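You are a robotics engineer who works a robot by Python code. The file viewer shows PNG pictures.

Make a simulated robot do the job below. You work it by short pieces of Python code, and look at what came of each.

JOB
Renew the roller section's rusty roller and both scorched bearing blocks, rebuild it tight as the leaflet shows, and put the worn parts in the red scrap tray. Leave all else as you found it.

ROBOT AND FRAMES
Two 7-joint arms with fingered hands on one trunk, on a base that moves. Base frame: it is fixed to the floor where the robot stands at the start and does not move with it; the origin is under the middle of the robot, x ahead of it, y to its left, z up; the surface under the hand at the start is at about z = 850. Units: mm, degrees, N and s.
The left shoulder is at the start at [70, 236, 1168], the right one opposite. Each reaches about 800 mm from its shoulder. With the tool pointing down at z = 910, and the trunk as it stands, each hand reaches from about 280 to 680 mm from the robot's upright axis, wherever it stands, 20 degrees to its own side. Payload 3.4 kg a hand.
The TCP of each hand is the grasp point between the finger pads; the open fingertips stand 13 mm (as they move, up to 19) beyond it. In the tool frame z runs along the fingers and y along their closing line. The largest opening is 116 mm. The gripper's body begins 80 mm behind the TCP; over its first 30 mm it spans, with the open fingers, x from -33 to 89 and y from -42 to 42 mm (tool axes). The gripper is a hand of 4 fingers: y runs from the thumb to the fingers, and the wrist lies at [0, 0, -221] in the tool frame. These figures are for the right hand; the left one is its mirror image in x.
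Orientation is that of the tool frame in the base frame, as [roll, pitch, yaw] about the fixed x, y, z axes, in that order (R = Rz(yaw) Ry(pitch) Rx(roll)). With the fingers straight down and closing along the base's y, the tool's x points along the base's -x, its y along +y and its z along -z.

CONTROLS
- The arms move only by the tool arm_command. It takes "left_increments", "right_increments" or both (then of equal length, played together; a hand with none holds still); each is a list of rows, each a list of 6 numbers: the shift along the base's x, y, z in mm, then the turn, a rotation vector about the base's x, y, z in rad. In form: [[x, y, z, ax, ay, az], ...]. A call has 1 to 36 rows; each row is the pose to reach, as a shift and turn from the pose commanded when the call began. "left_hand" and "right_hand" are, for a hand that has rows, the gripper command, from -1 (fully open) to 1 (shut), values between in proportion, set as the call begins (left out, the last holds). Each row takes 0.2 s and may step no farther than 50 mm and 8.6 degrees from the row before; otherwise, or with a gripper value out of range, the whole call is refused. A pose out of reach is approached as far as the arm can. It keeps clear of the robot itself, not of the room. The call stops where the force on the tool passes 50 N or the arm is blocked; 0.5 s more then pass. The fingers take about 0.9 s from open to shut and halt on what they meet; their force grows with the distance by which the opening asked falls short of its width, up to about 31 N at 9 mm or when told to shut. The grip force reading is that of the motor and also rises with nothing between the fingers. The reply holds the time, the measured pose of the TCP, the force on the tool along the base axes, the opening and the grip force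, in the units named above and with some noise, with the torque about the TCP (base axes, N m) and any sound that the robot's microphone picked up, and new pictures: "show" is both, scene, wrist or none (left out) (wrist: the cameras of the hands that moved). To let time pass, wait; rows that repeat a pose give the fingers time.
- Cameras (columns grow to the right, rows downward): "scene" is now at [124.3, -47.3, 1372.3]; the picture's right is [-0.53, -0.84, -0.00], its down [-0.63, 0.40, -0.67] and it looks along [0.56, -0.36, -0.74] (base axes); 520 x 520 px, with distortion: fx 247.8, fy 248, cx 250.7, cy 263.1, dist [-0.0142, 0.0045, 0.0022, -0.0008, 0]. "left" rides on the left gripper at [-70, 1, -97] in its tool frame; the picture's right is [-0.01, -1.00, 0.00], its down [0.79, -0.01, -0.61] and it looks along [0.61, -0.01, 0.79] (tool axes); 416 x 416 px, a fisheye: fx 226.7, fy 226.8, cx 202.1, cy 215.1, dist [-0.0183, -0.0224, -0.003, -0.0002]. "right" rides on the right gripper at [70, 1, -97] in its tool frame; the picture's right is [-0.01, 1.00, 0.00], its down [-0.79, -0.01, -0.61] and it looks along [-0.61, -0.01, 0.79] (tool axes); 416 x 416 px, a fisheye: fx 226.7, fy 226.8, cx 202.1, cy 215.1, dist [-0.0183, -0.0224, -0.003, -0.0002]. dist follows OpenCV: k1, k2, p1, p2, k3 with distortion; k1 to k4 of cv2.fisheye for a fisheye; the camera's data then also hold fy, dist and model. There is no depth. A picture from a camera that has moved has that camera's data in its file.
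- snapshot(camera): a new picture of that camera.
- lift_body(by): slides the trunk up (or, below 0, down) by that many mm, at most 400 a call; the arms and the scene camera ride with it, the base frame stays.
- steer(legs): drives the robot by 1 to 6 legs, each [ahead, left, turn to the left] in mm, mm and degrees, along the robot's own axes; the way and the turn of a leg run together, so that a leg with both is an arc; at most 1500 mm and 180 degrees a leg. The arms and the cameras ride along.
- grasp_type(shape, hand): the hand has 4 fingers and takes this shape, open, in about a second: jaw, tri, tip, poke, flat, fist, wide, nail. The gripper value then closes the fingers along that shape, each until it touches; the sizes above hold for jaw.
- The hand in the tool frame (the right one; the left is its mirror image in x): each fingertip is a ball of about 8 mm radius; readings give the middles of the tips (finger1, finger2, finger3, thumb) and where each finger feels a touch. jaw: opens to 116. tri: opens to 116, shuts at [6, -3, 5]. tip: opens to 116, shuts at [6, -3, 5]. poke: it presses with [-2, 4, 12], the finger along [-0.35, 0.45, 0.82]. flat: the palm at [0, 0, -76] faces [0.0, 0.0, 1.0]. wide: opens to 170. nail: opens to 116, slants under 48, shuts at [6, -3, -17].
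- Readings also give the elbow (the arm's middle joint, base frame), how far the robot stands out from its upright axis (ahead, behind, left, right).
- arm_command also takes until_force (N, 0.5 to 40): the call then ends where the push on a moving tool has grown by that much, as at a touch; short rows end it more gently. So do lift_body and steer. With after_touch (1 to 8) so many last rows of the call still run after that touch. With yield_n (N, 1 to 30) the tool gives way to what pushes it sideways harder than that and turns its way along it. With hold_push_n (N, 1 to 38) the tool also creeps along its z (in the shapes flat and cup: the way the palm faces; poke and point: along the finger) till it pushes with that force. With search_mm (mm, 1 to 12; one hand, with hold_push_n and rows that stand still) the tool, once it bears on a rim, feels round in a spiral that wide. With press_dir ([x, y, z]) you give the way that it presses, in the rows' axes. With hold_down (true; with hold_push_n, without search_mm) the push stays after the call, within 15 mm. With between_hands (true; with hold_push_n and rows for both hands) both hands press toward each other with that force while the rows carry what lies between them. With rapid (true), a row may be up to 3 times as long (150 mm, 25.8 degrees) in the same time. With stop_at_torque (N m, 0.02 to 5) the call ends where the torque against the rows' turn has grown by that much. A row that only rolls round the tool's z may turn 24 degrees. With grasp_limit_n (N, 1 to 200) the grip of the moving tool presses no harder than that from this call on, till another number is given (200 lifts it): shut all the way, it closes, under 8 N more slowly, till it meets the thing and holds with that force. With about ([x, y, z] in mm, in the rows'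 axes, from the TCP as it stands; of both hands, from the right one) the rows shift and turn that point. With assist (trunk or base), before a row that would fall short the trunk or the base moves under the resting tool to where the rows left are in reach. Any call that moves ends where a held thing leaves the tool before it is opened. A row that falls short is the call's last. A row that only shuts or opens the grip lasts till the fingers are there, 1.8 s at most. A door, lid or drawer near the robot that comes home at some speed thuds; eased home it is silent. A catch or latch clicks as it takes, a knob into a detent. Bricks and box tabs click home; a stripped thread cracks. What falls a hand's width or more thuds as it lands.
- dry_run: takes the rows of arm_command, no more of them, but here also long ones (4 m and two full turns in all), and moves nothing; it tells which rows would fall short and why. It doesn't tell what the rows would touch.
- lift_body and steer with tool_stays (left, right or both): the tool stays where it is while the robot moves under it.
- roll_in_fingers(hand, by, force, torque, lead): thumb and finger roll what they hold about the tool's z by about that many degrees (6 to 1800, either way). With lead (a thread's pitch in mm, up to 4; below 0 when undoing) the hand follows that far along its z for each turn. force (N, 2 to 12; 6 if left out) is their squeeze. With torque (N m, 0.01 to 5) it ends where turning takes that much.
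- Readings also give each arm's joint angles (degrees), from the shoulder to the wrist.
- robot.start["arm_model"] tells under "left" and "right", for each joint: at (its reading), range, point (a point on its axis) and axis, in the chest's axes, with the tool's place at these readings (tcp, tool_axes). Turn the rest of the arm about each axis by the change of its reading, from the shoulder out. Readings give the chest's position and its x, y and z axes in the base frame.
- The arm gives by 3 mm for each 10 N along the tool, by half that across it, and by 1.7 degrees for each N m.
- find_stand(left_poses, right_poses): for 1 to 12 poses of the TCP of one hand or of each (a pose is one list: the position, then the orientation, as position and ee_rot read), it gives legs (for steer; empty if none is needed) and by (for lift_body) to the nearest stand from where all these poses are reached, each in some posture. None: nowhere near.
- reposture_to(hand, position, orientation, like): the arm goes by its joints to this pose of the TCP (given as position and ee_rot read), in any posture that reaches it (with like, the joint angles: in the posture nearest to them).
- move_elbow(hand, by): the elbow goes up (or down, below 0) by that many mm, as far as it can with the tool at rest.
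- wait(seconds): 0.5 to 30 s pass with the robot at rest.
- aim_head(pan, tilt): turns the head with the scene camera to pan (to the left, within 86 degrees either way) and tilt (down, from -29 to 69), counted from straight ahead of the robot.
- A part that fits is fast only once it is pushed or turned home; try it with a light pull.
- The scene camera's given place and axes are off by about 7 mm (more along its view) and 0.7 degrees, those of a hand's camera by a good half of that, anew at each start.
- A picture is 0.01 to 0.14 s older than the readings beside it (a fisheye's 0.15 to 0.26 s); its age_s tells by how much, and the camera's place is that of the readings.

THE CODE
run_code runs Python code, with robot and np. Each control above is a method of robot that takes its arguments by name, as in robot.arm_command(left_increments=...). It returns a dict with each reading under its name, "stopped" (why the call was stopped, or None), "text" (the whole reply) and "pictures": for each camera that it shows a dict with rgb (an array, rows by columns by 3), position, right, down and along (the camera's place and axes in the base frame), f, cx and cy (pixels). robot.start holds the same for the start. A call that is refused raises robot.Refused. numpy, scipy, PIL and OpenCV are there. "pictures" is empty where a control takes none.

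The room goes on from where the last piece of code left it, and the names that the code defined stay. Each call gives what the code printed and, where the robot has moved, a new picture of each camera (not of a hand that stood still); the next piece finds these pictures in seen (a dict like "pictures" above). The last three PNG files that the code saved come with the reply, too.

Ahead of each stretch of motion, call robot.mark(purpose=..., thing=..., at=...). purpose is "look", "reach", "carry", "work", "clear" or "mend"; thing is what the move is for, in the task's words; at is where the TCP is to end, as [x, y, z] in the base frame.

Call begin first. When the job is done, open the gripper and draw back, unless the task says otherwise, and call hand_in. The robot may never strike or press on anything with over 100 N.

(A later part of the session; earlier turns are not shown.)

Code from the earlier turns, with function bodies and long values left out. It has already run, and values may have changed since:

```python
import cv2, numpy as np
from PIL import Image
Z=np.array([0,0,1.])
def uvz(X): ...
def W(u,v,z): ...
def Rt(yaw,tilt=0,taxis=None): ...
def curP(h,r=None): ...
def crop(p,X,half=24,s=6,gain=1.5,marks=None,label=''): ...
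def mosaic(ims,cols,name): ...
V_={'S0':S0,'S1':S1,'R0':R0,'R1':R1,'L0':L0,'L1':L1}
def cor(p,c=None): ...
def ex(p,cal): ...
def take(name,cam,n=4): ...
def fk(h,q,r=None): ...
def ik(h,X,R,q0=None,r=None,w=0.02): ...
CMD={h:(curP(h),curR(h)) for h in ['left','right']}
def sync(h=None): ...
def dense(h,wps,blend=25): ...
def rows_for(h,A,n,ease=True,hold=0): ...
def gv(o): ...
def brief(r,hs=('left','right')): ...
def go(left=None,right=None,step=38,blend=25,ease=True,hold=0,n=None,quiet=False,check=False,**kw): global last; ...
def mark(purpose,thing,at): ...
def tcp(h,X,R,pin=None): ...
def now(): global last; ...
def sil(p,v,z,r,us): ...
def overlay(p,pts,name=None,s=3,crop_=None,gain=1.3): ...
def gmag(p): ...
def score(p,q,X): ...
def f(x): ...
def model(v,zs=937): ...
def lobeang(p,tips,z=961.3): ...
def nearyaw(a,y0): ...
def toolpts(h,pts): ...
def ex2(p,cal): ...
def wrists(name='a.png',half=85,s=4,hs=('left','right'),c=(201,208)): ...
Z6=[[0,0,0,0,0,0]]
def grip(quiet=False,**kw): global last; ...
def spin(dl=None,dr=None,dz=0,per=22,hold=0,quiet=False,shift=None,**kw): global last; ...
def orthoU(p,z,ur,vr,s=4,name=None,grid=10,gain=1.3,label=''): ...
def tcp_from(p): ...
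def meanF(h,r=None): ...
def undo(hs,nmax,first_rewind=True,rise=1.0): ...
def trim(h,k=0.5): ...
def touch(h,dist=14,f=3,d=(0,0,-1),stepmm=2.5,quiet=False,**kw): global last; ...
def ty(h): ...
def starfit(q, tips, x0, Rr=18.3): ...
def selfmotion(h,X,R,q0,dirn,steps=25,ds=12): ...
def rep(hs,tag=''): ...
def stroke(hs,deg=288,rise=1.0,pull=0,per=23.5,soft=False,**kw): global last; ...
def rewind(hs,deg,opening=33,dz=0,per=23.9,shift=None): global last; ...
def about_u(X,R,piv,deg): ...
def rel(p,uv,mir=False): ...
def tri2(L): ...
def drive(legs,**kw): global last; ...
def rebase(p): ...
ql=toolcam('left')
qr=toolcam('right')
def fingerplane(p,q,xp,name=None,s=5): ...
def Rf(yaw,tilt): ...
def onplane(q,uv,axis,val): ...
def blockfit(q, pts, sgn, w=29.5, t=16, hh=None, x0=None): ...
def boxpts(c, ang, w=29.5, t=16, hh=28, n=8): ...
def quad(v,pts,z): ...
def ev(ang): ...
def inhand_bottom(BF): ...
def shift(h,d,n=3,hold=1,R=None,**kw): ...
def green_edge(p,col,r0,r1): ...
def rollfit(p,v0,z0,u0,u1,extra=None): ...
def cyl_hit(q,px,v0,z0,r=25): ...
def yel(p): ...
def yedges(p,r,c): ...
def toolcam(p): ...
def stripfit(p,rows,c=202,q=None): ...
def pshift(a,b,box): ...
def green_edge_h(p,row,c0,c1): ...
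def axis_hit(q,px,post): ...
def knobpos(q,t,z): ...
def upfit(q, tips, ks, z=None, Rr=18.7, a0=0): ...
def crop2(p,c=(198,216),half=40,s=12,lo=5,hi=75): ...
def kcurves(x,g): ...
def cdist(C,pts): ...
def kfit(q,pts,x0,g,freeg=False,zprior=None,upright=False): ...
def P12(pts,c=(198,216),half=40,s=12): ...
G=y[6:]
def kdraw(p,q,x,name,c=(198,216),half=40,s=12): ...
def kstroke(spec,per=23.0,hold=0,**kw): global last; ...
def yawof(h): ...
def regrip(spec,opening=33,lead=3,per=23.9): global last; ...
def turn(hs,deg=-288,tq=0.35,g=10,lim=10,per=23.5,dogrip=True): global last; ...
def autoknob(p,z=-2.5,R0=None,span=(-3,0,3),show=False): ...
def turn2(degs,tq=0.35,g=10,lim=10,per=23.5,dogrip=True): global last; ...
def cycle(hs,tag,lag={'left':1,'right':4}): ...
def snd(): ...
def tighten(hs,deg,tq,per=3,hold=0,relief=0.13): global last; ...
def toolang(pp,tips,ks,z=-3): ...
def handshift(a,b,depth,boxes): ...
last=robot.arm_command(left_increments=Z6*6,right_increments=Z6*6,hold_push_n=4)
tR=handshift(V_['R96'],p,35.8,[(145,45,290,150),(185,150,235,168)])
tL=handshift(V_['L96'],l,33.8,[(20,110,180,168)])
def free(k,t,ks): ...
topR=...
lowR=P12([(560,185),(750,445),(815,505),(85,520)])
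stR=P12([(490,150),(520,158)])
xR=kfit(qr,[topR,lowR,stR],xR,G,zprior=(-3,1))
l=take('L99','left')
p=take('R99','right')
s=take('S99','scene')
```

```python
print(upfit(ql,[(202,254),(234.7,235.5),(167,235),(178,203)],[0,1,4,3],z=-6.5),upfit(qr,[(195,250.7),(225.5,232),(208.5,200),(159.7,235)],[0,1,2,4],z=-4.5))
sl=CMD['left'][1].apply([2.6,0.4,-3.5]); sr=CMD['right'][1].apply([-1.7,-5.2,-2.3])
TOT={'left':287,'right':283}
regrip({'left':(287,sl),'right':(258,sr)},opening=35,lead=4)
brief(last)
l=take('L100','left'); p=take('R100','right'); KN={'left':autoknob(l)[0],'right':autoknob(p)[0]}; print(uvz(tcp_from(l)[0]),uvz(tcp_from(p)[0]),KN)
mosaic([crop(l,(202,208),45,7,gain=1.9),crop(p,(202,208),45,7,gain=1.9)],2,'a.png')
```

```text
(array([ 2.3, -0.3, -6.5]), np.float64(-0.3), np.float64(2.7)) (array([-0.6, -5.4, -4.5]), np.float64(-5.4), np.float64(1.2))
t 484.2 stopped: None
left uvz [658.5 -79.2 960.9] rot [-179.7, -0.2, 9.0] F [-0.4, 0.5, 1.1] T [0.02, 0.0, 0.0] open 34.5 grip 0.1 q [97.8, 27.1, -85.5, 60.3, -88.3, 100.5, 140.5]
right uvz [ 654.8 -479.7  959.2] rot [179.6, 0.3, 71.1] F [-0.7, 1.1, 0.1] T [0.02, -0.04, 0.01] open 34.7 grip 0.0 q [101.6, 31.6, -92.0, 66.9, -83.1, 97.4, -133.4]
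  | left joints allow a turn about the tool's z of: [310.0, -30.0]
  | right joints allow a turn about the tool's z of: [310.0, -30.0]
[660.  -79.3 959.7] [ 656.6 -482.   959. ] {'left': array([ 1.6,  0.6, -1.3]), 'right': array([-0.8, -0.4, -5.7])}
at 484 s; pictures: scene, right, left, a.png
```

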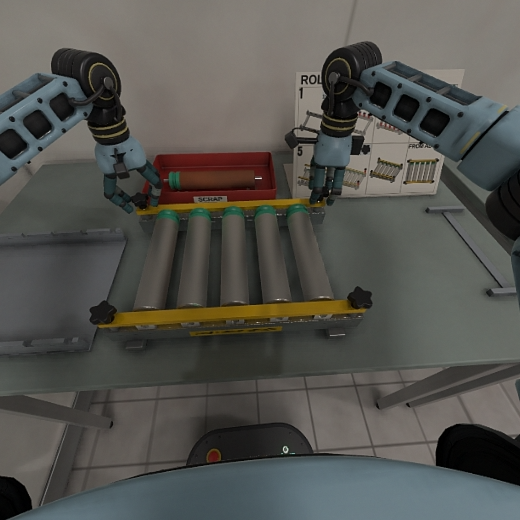

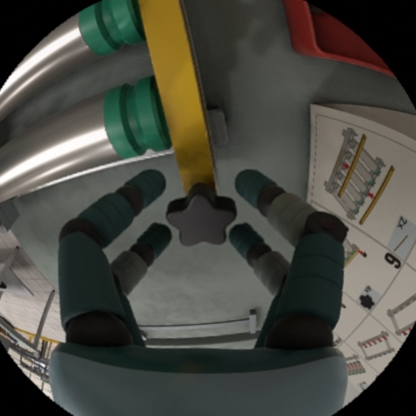

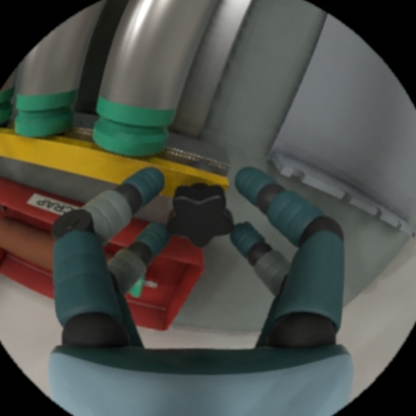

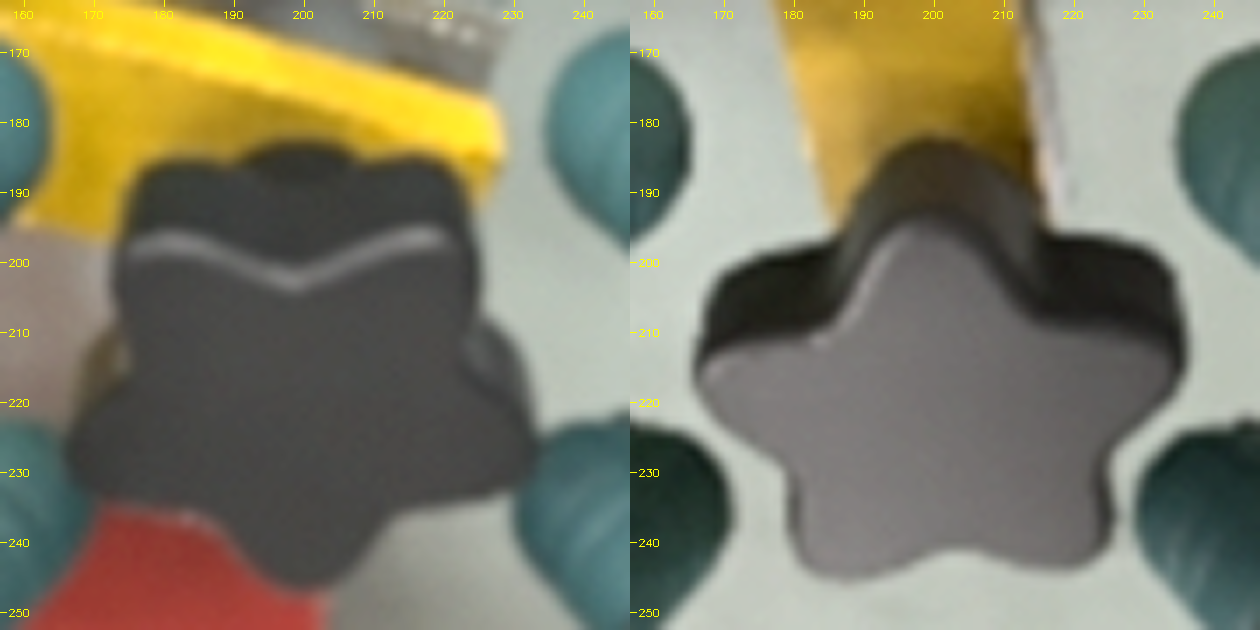

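```python
for i in range(4):
    ok=cycle(('left','right'),str(101+i),lag={'left':1,'right':3})
    if not ok: break
print(ok); wrists(half=45,s=7)
```

```text
grip [('left', 18.2, 10.1, array([-1.8,  0.6,  0.1])), ('right', 17.3, 7.3, array([ 0.1, -1. , -0.2]))]
 left F [0.  0.9 1.8] Tz 0.08 uvz [659.4 -79.8 957.4] open 15.6 y [16.4, 10.5, -9.8, -15.1] stop None []
 right F [ 1.7 -1.2 -0.2] Tz 0.02 uvz [ 657.9 -479.6  957.4] open 16.5 y [9.8, 16.8, -15.1, -11.7] stop None []
total {'left': 575, 'right': 578} yaw {'left': np.float64(80.6), 'right': np.float64(136.2)}
left [658.8 -79.5 956.5] (array([2.8, 0. , 0.8]), np.float64(0.64))
right [ 657.7 -480.5  960.5] (array([-0.4, -0.5, -1.2]), np.float64(0.87))
False
at 493 s; pictures: scene, a.png
```

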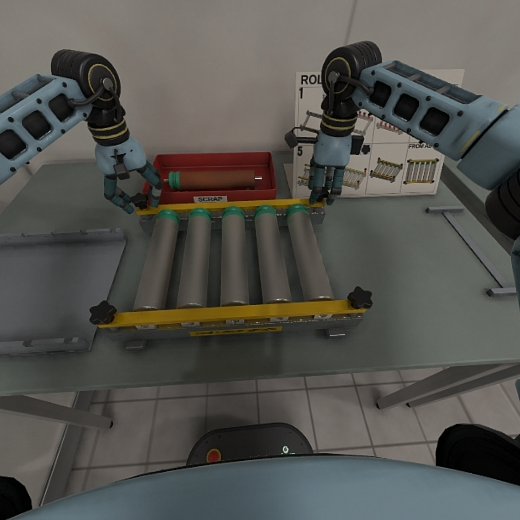

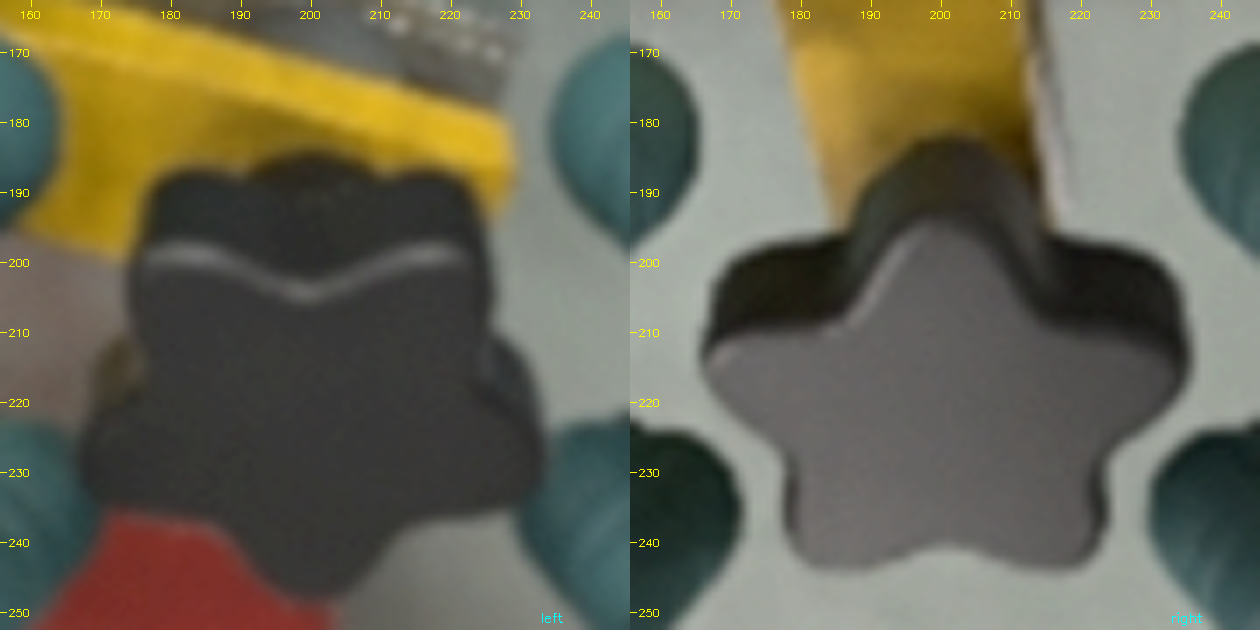

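```python
last=robot.arm_command(left_increments=[[0,0,1.6,0,0,0]],left_hand=gv(10),grasp_limit_n=10); CMD['left']=(CMD['left'][0]+1.6*Z,CMD['left'][1])
def cycle(hs,tag,lag={'left':1,'right':3}):
    degs={h:-(288+lag[h]+float(np.clip(-((KN[h][2]+18)%36-18)-2,-8,8))) for h in hs}
    turn2(degs)
    if last['stopped']: return False
    regrip({h:(-degs[h],[0,0,0]) for h in hs},opening=35,lead=2)
    ok=True
    for h in hs:
        p=take(h[0].upper()+tag,h); k=autoknob(p,z=-3.5); KN[h]=k[0]; print(h,uvz(tcp_from(p)[0]),k)
        if np.hypot(*k[0][:2])>3.0 or abs((k[0][2]+18)%36-18)>12 or k[1]<0.5: ok=False
    return ok
for i in range(3):
    ok=cycle(('left','right'),str(102+i))
    if not ok: break
print(ok); wrists(half=45,s=7)
```

```text
grip [('left', 16.3, 10.2, array([-2.8,  0.6,  0.3])), ('right', 18.8, 9.9, array([ 1. , -0.9,  0.2]))]
 left F [ 3.  -0.4 -1.2] Tz 0.03 uvz [658.4 -80.5 959.6] open 16.8 y [14.5, 11.4, -10.7, -15.0] stop None []
 right F [ 1.2  0.  -0.1] Tz 0.01 uvz [ 656.8 -477.8  957.9] open 18.6 y [9.6, 15.7, -15.6, -12.2] stop None []
total {'left': 861, 'right': 868} yaw {'left': np.float64(83.2), 'right': np.float64(140.8)}
left [659.2 -80.8 960.2] (array([-0.9, -0.3, -3.7]), np.float64(0.72))
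right [ 656.7 -480.5  959.1] (array([ 0.7, -0.2, -4.5]), np.float64(0.94))
grip [('left', 14.5, 10.0, array([-1.6,  0.9,  0.2])), ('right', 19.8, 10.2, array([ 0.7, -1.5, -0.3]))]
 left F [ 1.  -0.2  2.2] Tz 0.04 uvz [657.9 -80.2 958.6] open 14.8 y [14.6, 8.8, -11.8, -13.3] stop None []
 right F [ 2.4 -1.7  0.1] Tz 0.05 uvz [ 658.1 -480.1  956.6] open 18.9 y [8.7, 15.4, -13.6, -12.0] stop None []
total {'left': 1152, 'right': 1162} yaw {'left': np.float64(78.5), 'right': np.float64(137.2)}
left [660.1 -80.8 959.3] (array([-0.4,  0. , -0.1]), np.float64(0.74))
right [ 656.8 -482.5  957.5] (array([ 0.6, -0.6, -2.9]), np.float64(0.87))
grip [('left', 18.6, 10.4, array([-1.4, -0.1, -0. ])), ('right', 17.7, 7.1, array([-0.4, -0.9, -0.1]))]
 left F [-0.4 -2.6 -0.1] Tz 0.05 uvz [658.6 -81.4 957.5] open 18.6 y [15.2, 10.6, -11.0, -14.9] stop None []
 right F [ 3.3 -1.6  0.2] Tz 0.02 uvz [ 657.6 -481.1  955.8] open 16.7 y [8.5, 13.5, -13.3, -12.0] stop None []
total {'left': 1439, 'right': 1454} yaw {'left': np.float64(82.0), 'right': np.float64(138.9)}
left [658.8 -80.3 957.3] (array([ 0.4, -1.1, -0.5]), np.float64(0.72))
right [ 655.4 -481.5  956.9] (array([ 1.2, -0.2, -4.6]), np.float64(0.94))
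True
at 523 s; pictures: scene, right, a.png
```

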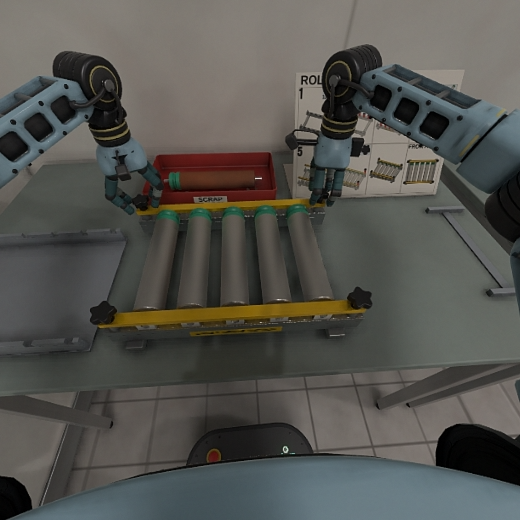

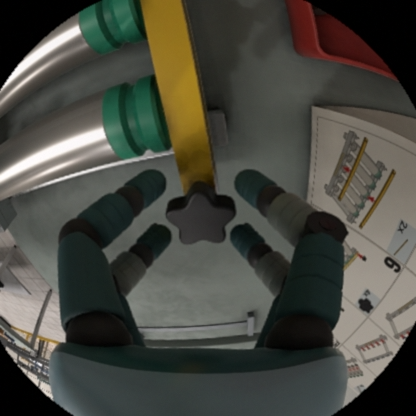

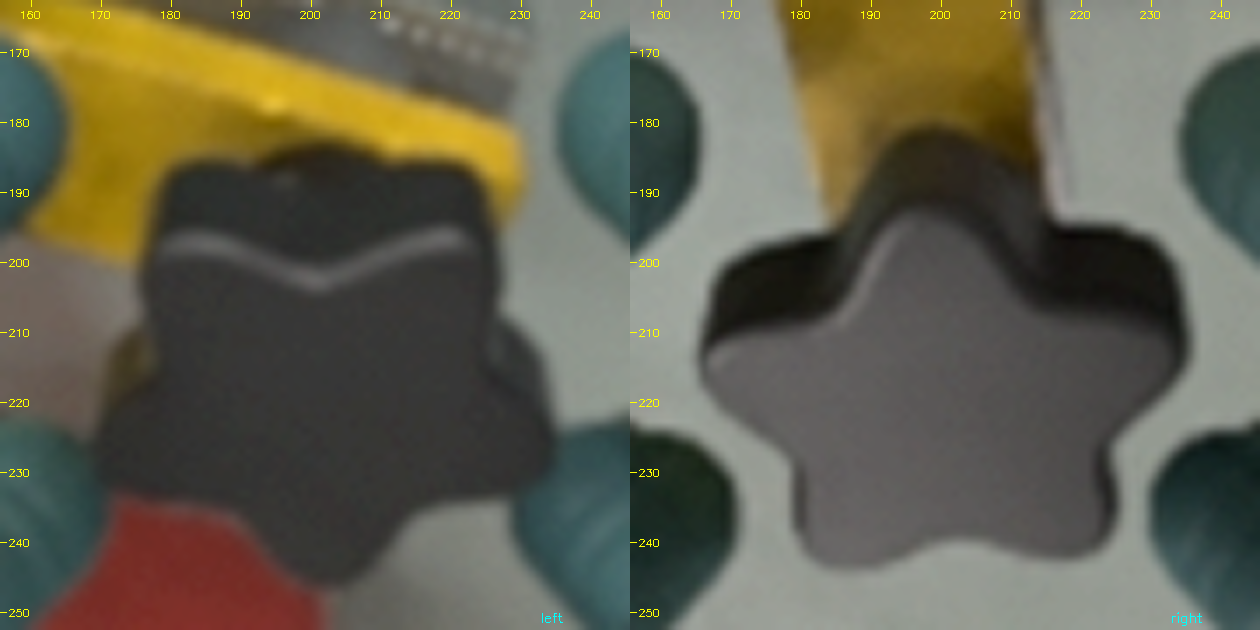

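```python
turn2({'left':-160,'right':-160},tq=0.3,per=7,lim=200,g=5)
brief(last); print(last['left_fingertips'],last['right_fingertips'])
l=take('L105','left'); p=take('R105','right')
mosaic([crop(l,(202,208),45,7,gain=1.9),crop(p,(202,208),45,7,gain=1.9)],2,'a.png')
```

```text
grip [('left', 14.5, 31.4, array([-3.1, -0.7,  0.1])), ('right', 16.3, 30.7, array([ 2.4, -2.2,  0.1]))]
 left F [-1.6  4.4  0.1] Tz -0.03 uvz [657.6 -76.2 955.1] open 14.0 y [8.7, 8.2, -10.8, 0.5] stop stopped in row 22 (right hand): the torque grew by the amount asked; the commanded pose is now the measured one []
 right F [0.1 2.4 1.3] Tz -0.08 uvz [ 653.8 -478.3  954.8] open 16.7 y [9.5, 9.3, 1.3, -10.5] stop stopped in row 22 (right hand): the torque grew by the amount asked; the commanded pose is now the measured one []
total {'left': 1587, 'right': 1601} yaw {'left': np.float64(-139.3), 'right': np.float64(-76.7)}
t 530.2 stopped: stopped in row 22 (right hand): the torque grew by the amount asked; the commanded pose is now the measured one
left uvz [657.6 -76.2 955.1] rot [-179.9, -0.2, -139.3] F [-1.6, 4.4, 0.1] T [-0.07, -0.1, -0.03] open 14.0 grip 30.5 q [96.1, 28.0, -83.6, 61.2, -89.6, 100.5, -7.8]
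right uvz [ 653.8 -478.3  954.8] rot [179.8, -0.1, -76.7] F [0.1, 2.4, 1.3] T [0.09, -0.05, -0.08] open 16.7 grip 31.2 q [103.8, 31.4, -97.1, 66.9, -79.3, 94.9, 14.0]
  | left_touch: [[-16.6, 5.4, 1.1], [16.6, 3.4, 0.8], [16.6, -8.3, 2.0], -]
  | right_touch: [[17.0, 4.8, 1.0], -, [-15.7, 3.1, 1.7], [17.5, -6.9, 1.7]]
  | left joints allow a turn about the tool's z of: [160.0, -180.0]
  | right joints allow a turn about the tool's z of: [160.0, -180.0]
  | stopped in row 22 (right hand): the torque grew by the amount asked; the commanded pose is now the measured one
[[-18.9, 8.7, 2.1], [18.7, 8.2, 1.0], [18.7, -10.8, 2.5], [-18.6, 0.5, -3.7]] [[19.2, 9.5, 1.1], [-19.3, 9.3, 1.2], [-18.5, 1.3, -4.2], [19.4, -10.5, 0.7]]
at 530 s; pictures: scene, right, left, a.png
```

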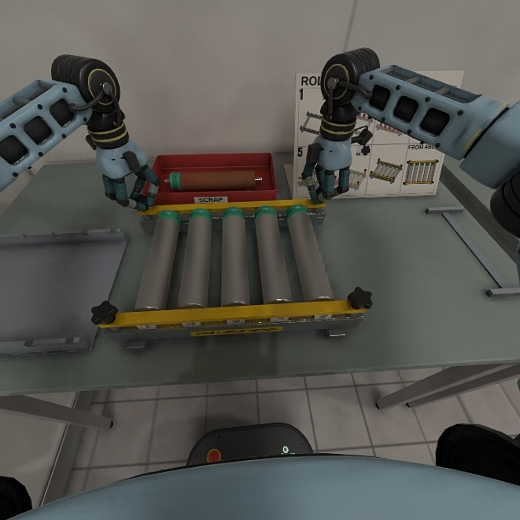

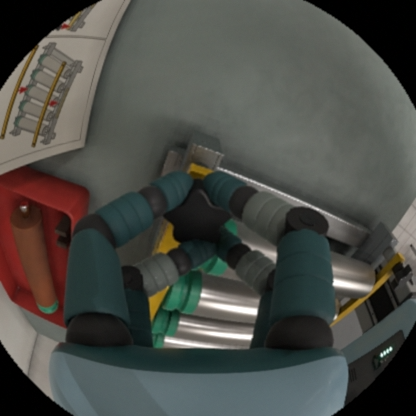

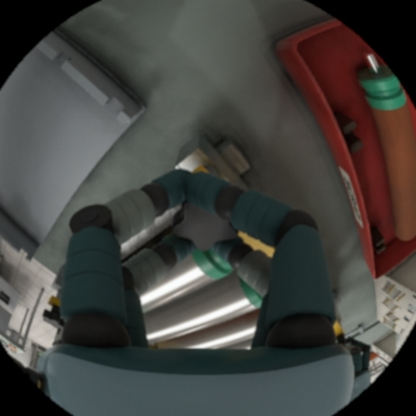

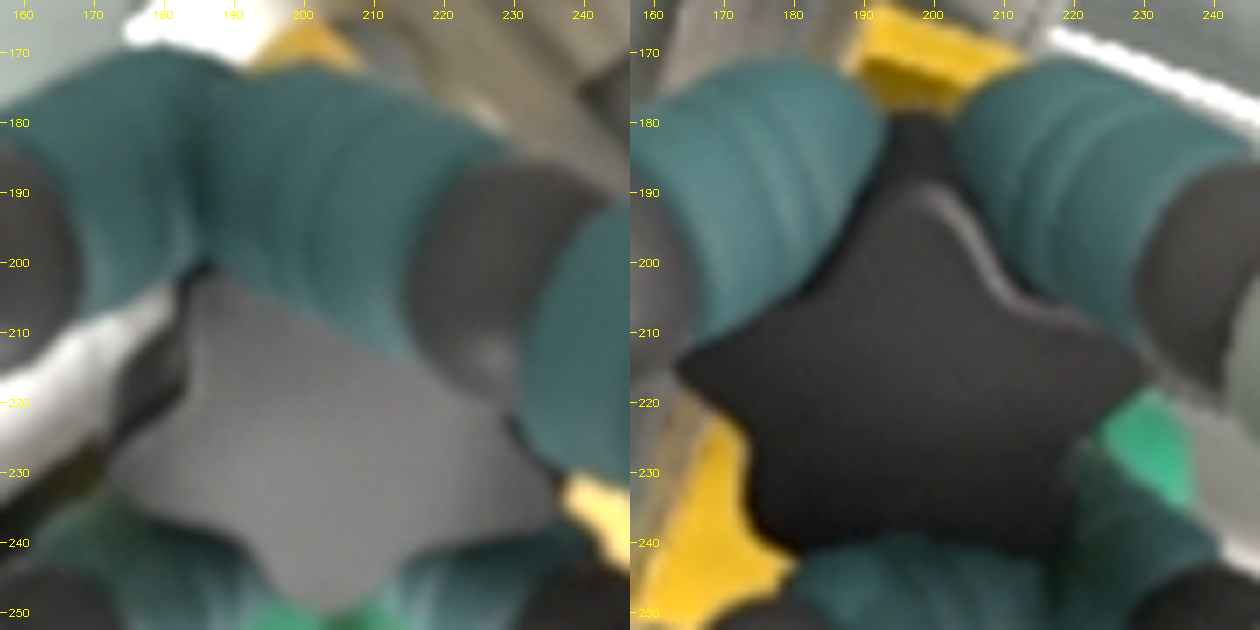

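```python
tighten(('left','right'),-48,0.68,per=4,hold=1)
l=take('L106','left'); p=take('R106','right')
mosaic([crop(l,(202,208),45,7,gain=1.9),crop(p,(202,208),45,7,gain=1.9)],2,'a.png'); print(TOT)
```

```text
left turned 47.3 yaw 173.4 T [-0.13, 0.06, 0.19] F [ 8.8 -2.2  1.9] open 14.0 [8.7, 7.6, -12.2, 0.1]
right turned 47.0 yaw -123.7 T [-0.14, -0.13, 0.6] F [1.3 5.3 1.8] open 17.1 [5.6, 10.5, 4.0, -13.1]
None []
{'left': np.float64(1634.4999999999998), 'right': np.float64(1648.1999999999998)}
at 534 s; pictures: scene, right, left, a.png
```

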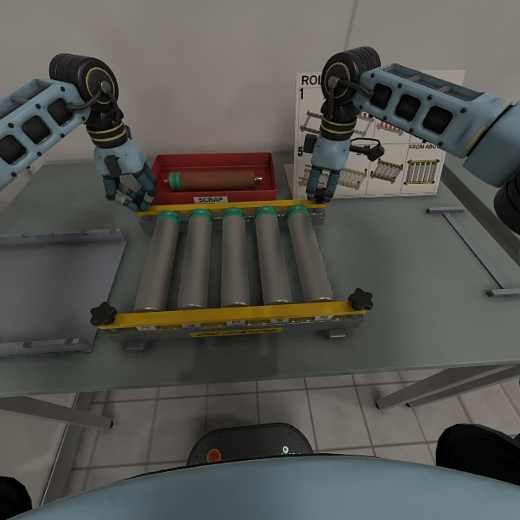

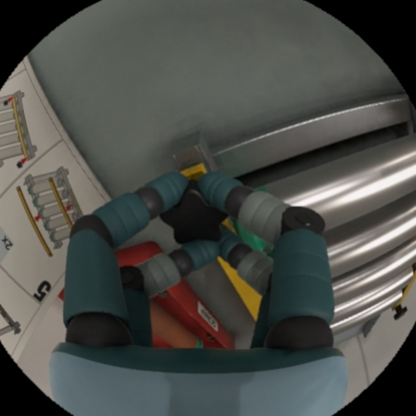

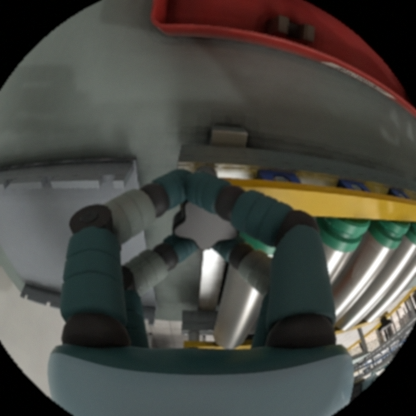

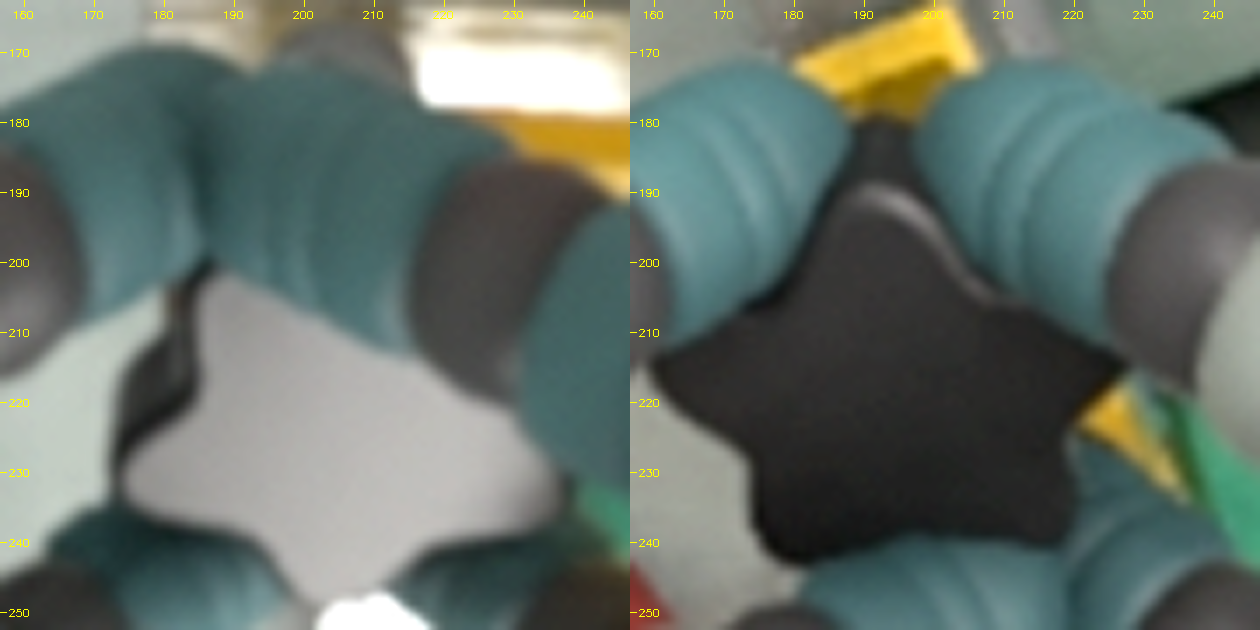

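```python
def tighten2(degs,tq,per=4,hold=1,relief=0.13):
    global last
    hs=list(degs); y0={h:yawof(h) for h in hs}; n=int(np.ceil(max(abs(d) for d in degs.values())/per)); t=np.arange(1,n+1)/n; a={}
    for h,deg in degs.items():
        F=meanF(h)*relief
        rows=[[float(F[0]*min(1,k*n/3)),float(F[1]*min(1,k*n/3)),float(deg/360*1.25*k),0,0,float(np.radians(deg*k))] for k in t]
        a[h+'_increments']=rows+[rows[-1]]*hold
    last=robot.arm_command(**a,stop_at_torque=tq)
    for h in hs: sync(h); TOT[h]+=((y0[h]-yawof(h))+20)%360-20
    for h in hs: print(h,'turned',round(((y0[h]-yawof(h))+20)%360-20,1),'yaw',round(yawof(h),1),'T',last[h+'_torque'],'F',meanF(h),'open',last[h+'_opening'],[t[1] for t in last[h+'_fingertips']])
    print(last['stopped'],snd())
tighten2({'left':-70,'right':-14},0.6)
l=take('L107','left'); p=take('R107','right')
mosaic([crop(l,(202,208),45,7,gain=1.9),crop(p,(202,208),45,7,gain=1.9)],2,'a.png'); print(TOT)
```

```text
left turned 69.5 yaw 103.9 T [0.03, 0.18, 0.6] F [10.8 -9.1  0.3] open 13.9 [10.6, 6.5, -13.5, 2.1]
right turned 13.9 yaw -137.6 T [-0.1, -0.1, 0.66] F [4.5 2.2 5.7] open 17.7 [5.6, 11.7, 4.2, -14.7]
None []
{'left': np.float64(1703.9999999999998), 'right': np.float64(1662.0999999999997)}
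at 540 s; pictures: scene, right, left, a.png
```

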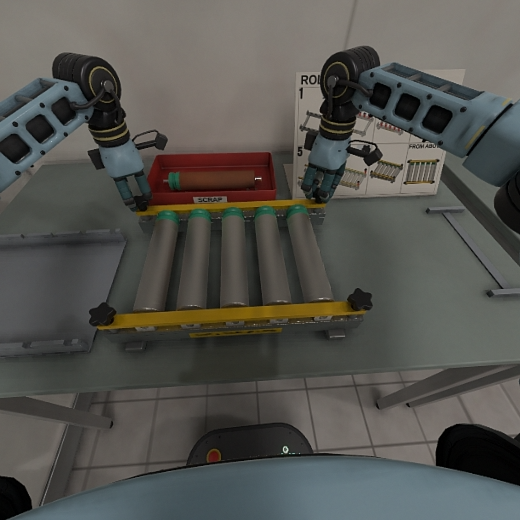

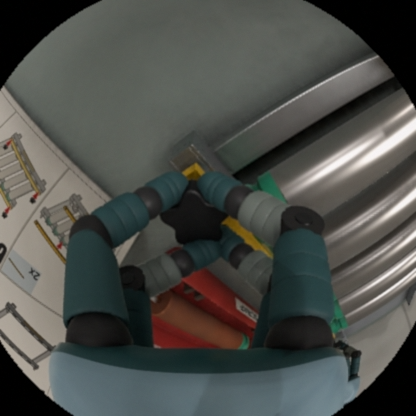

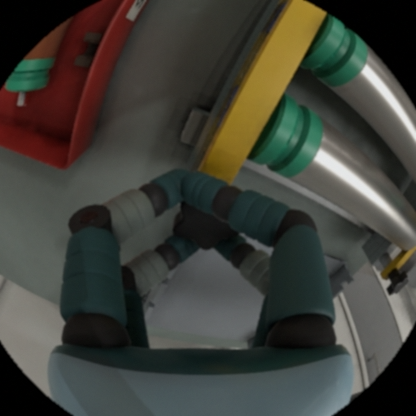

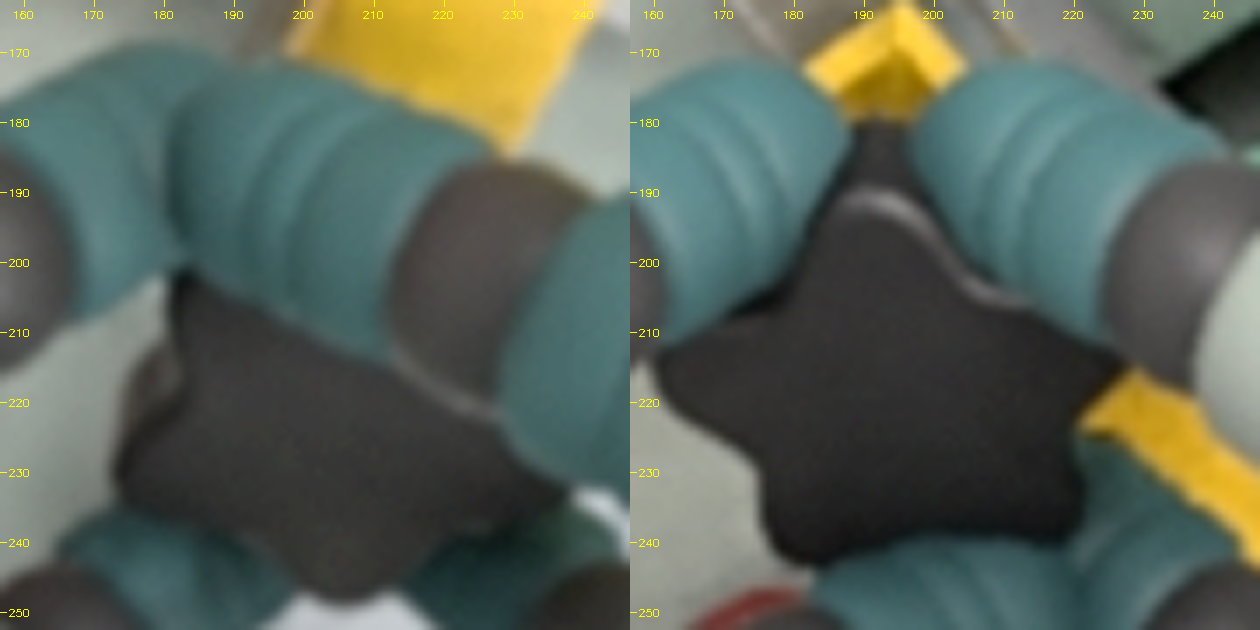

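```python
tighten2({'left':-13},0.3,per=3.3,relief=0.17)
l0=take('L108','left'); p0=take('R108','right')
mark('clear','far star knobs',CMD['right'][0]+50*Z)
last=robot.arm_command(left_increments=Z6*6,right_increments=Z6*6,left_hand=gv(34),right_hand=gv(34),yield_n=8)
sync(); brief(last); print(last['left_fingertips'],last['right_fingertips'],snd())
l=take('L109','left'); p=take('R109','right')
mosaic([crop(x,(202,208),55,5,gain=1.9) for x in (l0,p0,l,p)],2,'a.png')
```

```text
left turned 12.9 yaw 91.0 T [0.06, 0.22, 0.66] F [ 7.2 -7.2  1.9] open 13.9 [10.6, 5.3, -14.6, 1.5]
None []
t 543.9 stopped: None
left uvz [663.6 -80.6 956.8] rot [-179.9, 0.0, 90.5] F [0.0, -0.4, -0.5] T [0.01, 0.01, -0.01] open 34.3 grip 0.0 q [96.1, 25.9, -83.2, 58.0, -90.4, 100.9, -139.4]
right uvz [ 653.4 -476.3  955. ] rot [179.6, -0.1, -138.2] F [-0.2, 0.3, 0.1] T [-0.02, 0.01, 0.03] open 34.3 grip 0.1 q [104.6, 31.3, -98.5, 67.3, -78.1, 94.1, 75.9]
  | left_mean force: [-0.08, 0.06, -0.01]
  | right_mean force: [-0.08, 0.14, -0.12]
  | left joints allow a turn about the tool's z of: [30.0, -310.0]
  | right joints allow a turn about the tool's z of: [100.0, -240.0]
[[-19.4, 25.1, 5.2], [18.3, 26.1, 4.6], [19.2, -24.7, 4.9], [-18.7, -25.0, 4.4]] [[18.7, 25.1, 4.4], [-19.6, 24.7, 4.4], [-18.8, -25.0, 5.1], [18.2, -24.9, 4.5]] []
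at 544 s; pictures: scene, right, left, a.png
```

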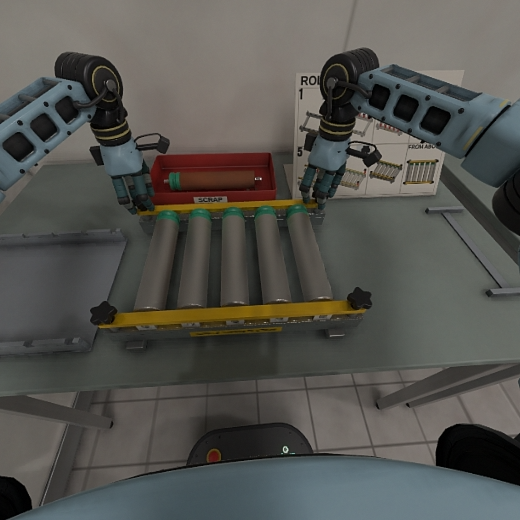

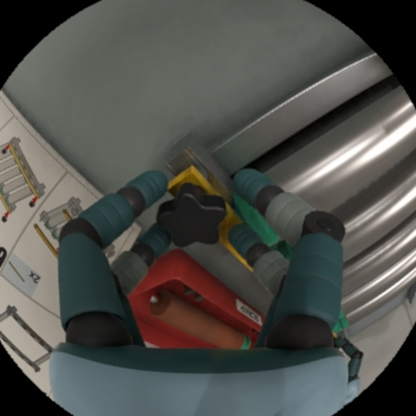

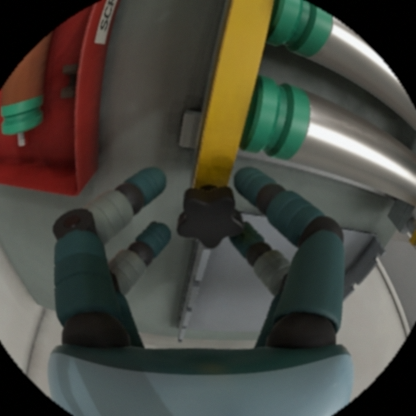

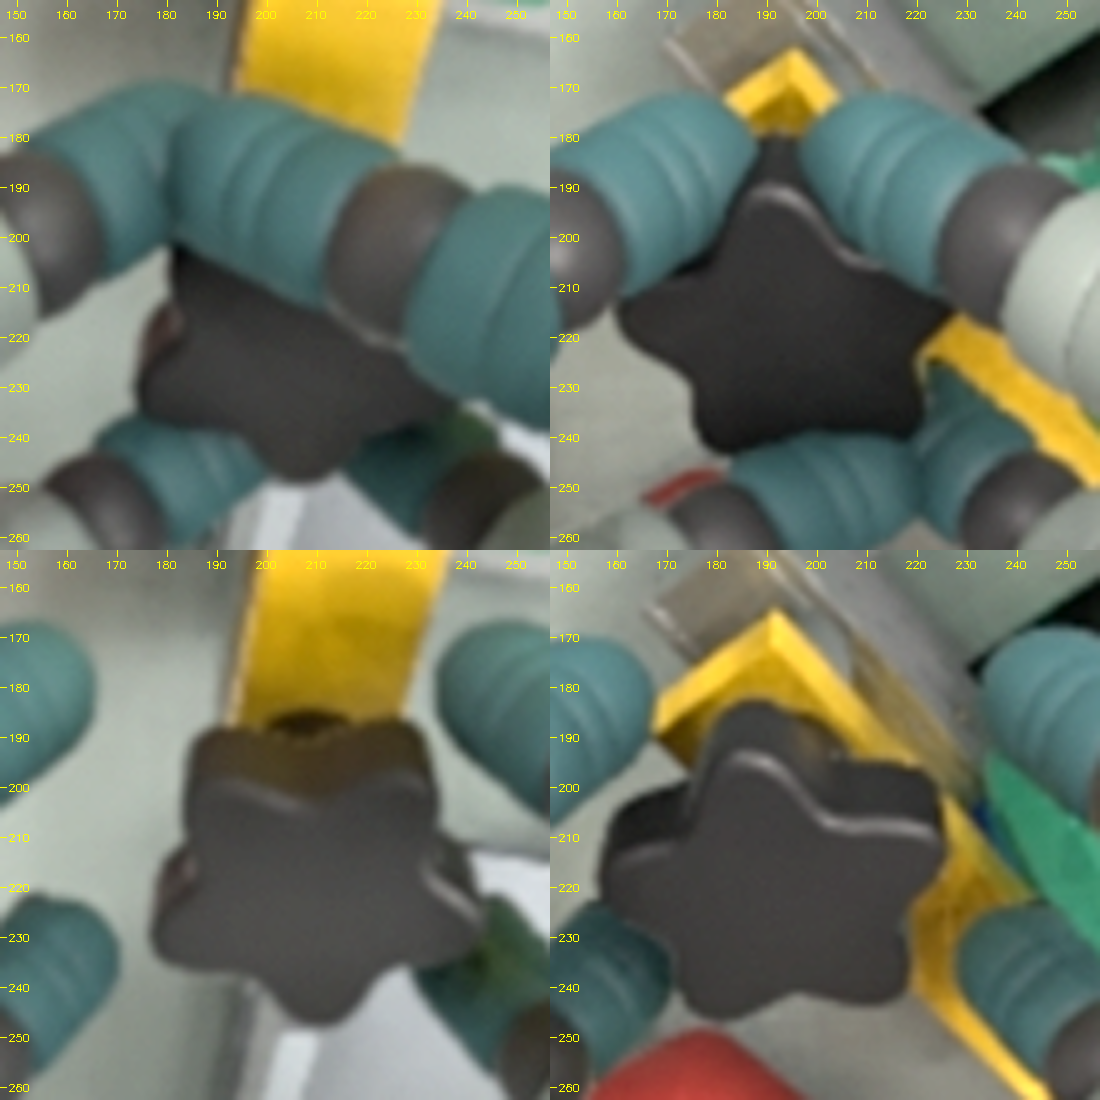

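```python
pathL=[(CMD['left'][0]+45*Z,Rt(90.5)),(W(590,-30,1060),Rt(110)),(W(480,40,1090),Rt(140))]
pathR=[(CMD['right'][0]+45*Z,Rt(221.8)),(W(590,-530,1060),Rt(215)),(W(480,-610,1090),Rt(200))]
go(left=pathL,right=pathR,check=True)
mark('clear','roller section',W(480,-610,1090))
go(left=pathL,right=pathR,left_hand=gv(60),right_hand=gv(60),hold=1)
s=take('S110','scene',8); l=take('L110','left'); p=take('R110','right')
Image.fromarray(cv2.resize(np.clip(s['rgb'][120:380,60:450]*1.35,0,255).astype(np.uint8),None,fx=3.4,fy=3.4,interpolation=cv2.INTER_CUBIC)).save('a.png')
s0=V_['S4']
mosaic([orthoU(x,934,(320,760),(-540,-20),s=1.3,grid=0,label=k) for k,x in (('start',V_['S2']),('now',s))],2,'b.png')
mosaic([cv2.resize(V_[k]['rgb'],None,fx=1.6,fy=1.6,interpolation=cv2.INTER_CUBIC) for k in ('L105','R105')],2,'c.png')
```

```text
10 rows: ['every row is in reach']
!! off by 3.5 right
t 546.5 stopped: None
left uvz [ 482.4   39.5 1091.7] rot [179.9, -0.1, 139.9] F [-0.5, 0.2, 0.7] T [-0.01, -0.04, 0.0] open 59.7 grip 0.0 q [124.8, 64.2, -93.0, 99.6, -69.2, 115.0, -82.6]
right uvz [ 480.4 -608.5 1093.1] rot [179.9, 0.0, -159.9] F [0.6, -0.3, -0.3] T [-0.02, 0.01, 0.02] open 59.6 grip 0.0 q [130.3, 67.9, -97.5, 102.4, -67.5, 115.4, 100.9]
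  | left joints allow a turn about the tool's z of: [90.0, -260.0]
  | right joints allow a turn about the tool's z of: [70.0, -270.0]
at 547 s; pictures: scene, right, left, a.png, b.png, c.png
```

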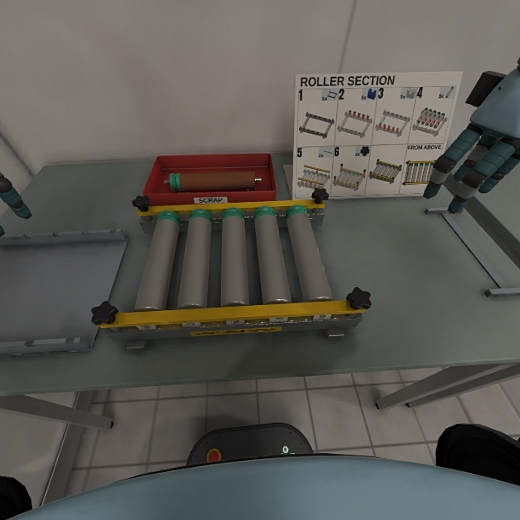

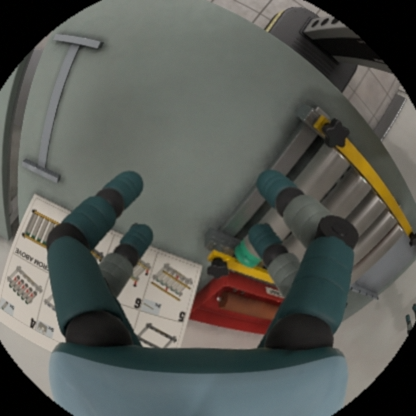

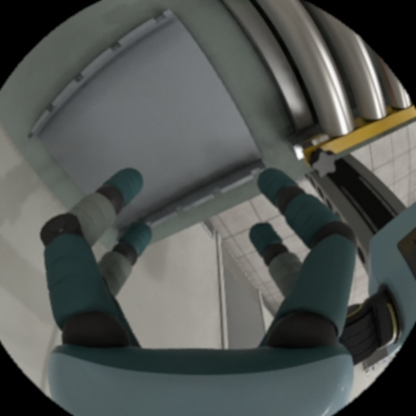

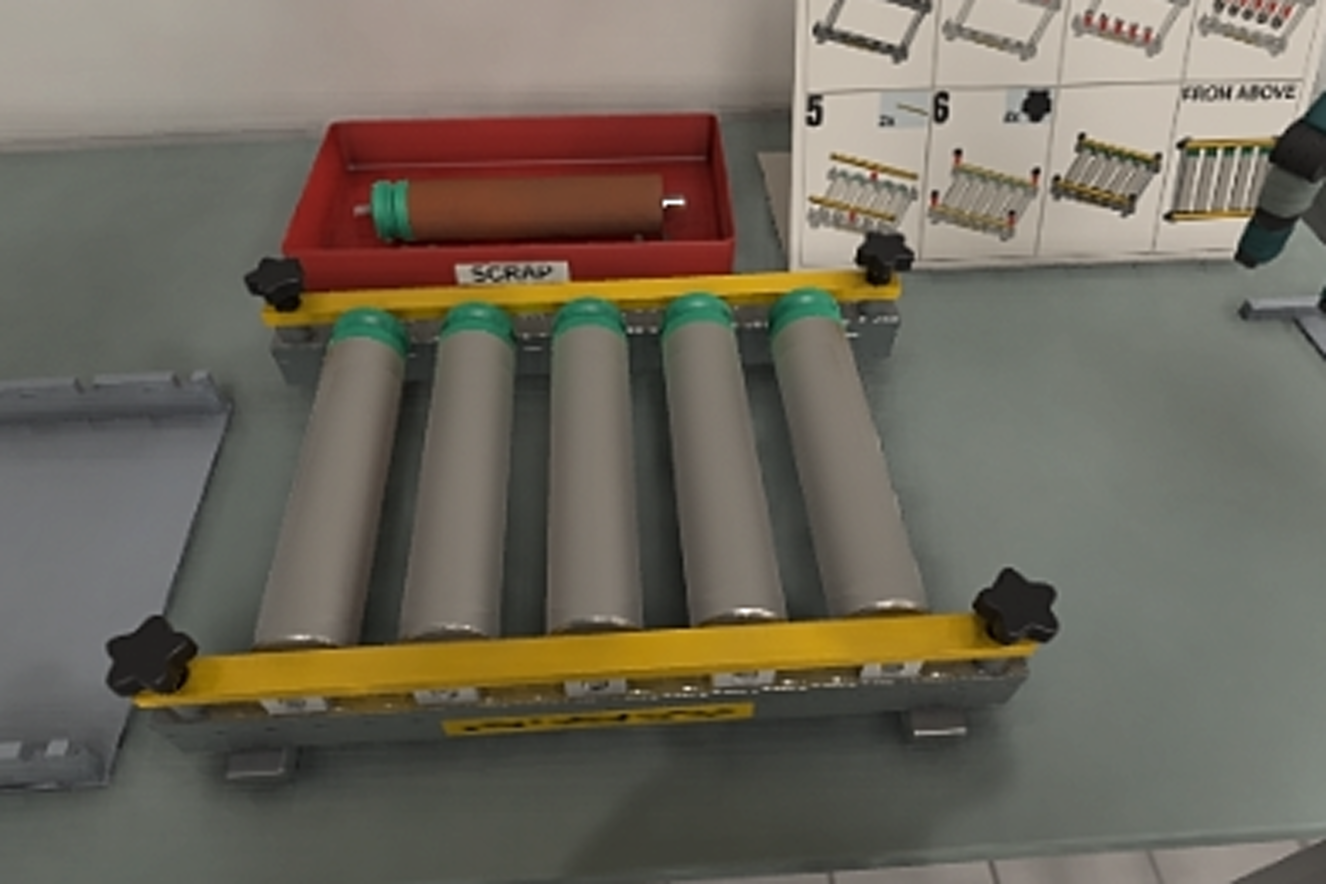

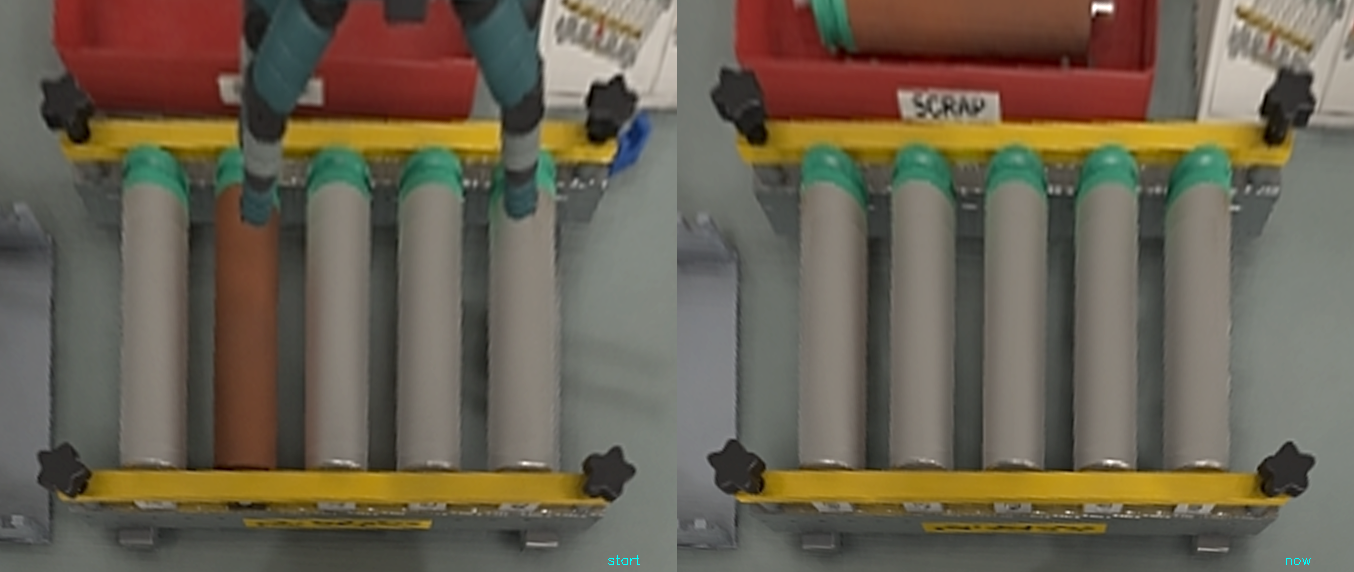

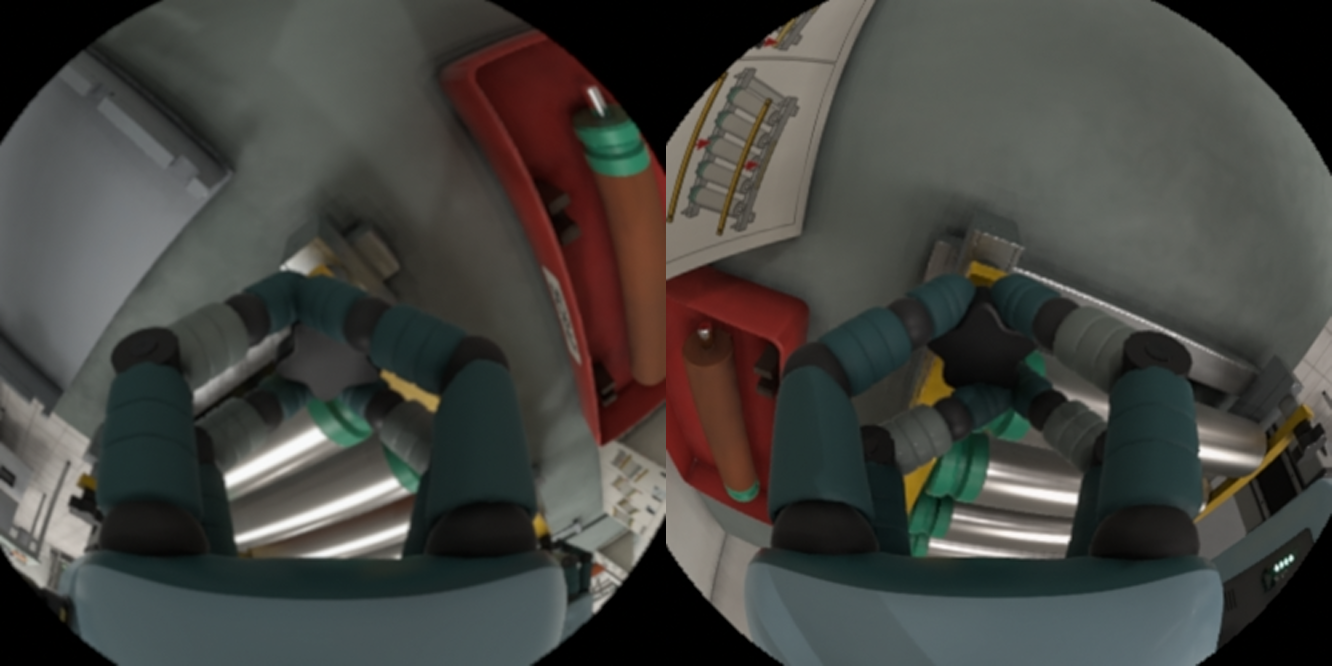

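Request:
hand_in()

```text
Handed in.
```

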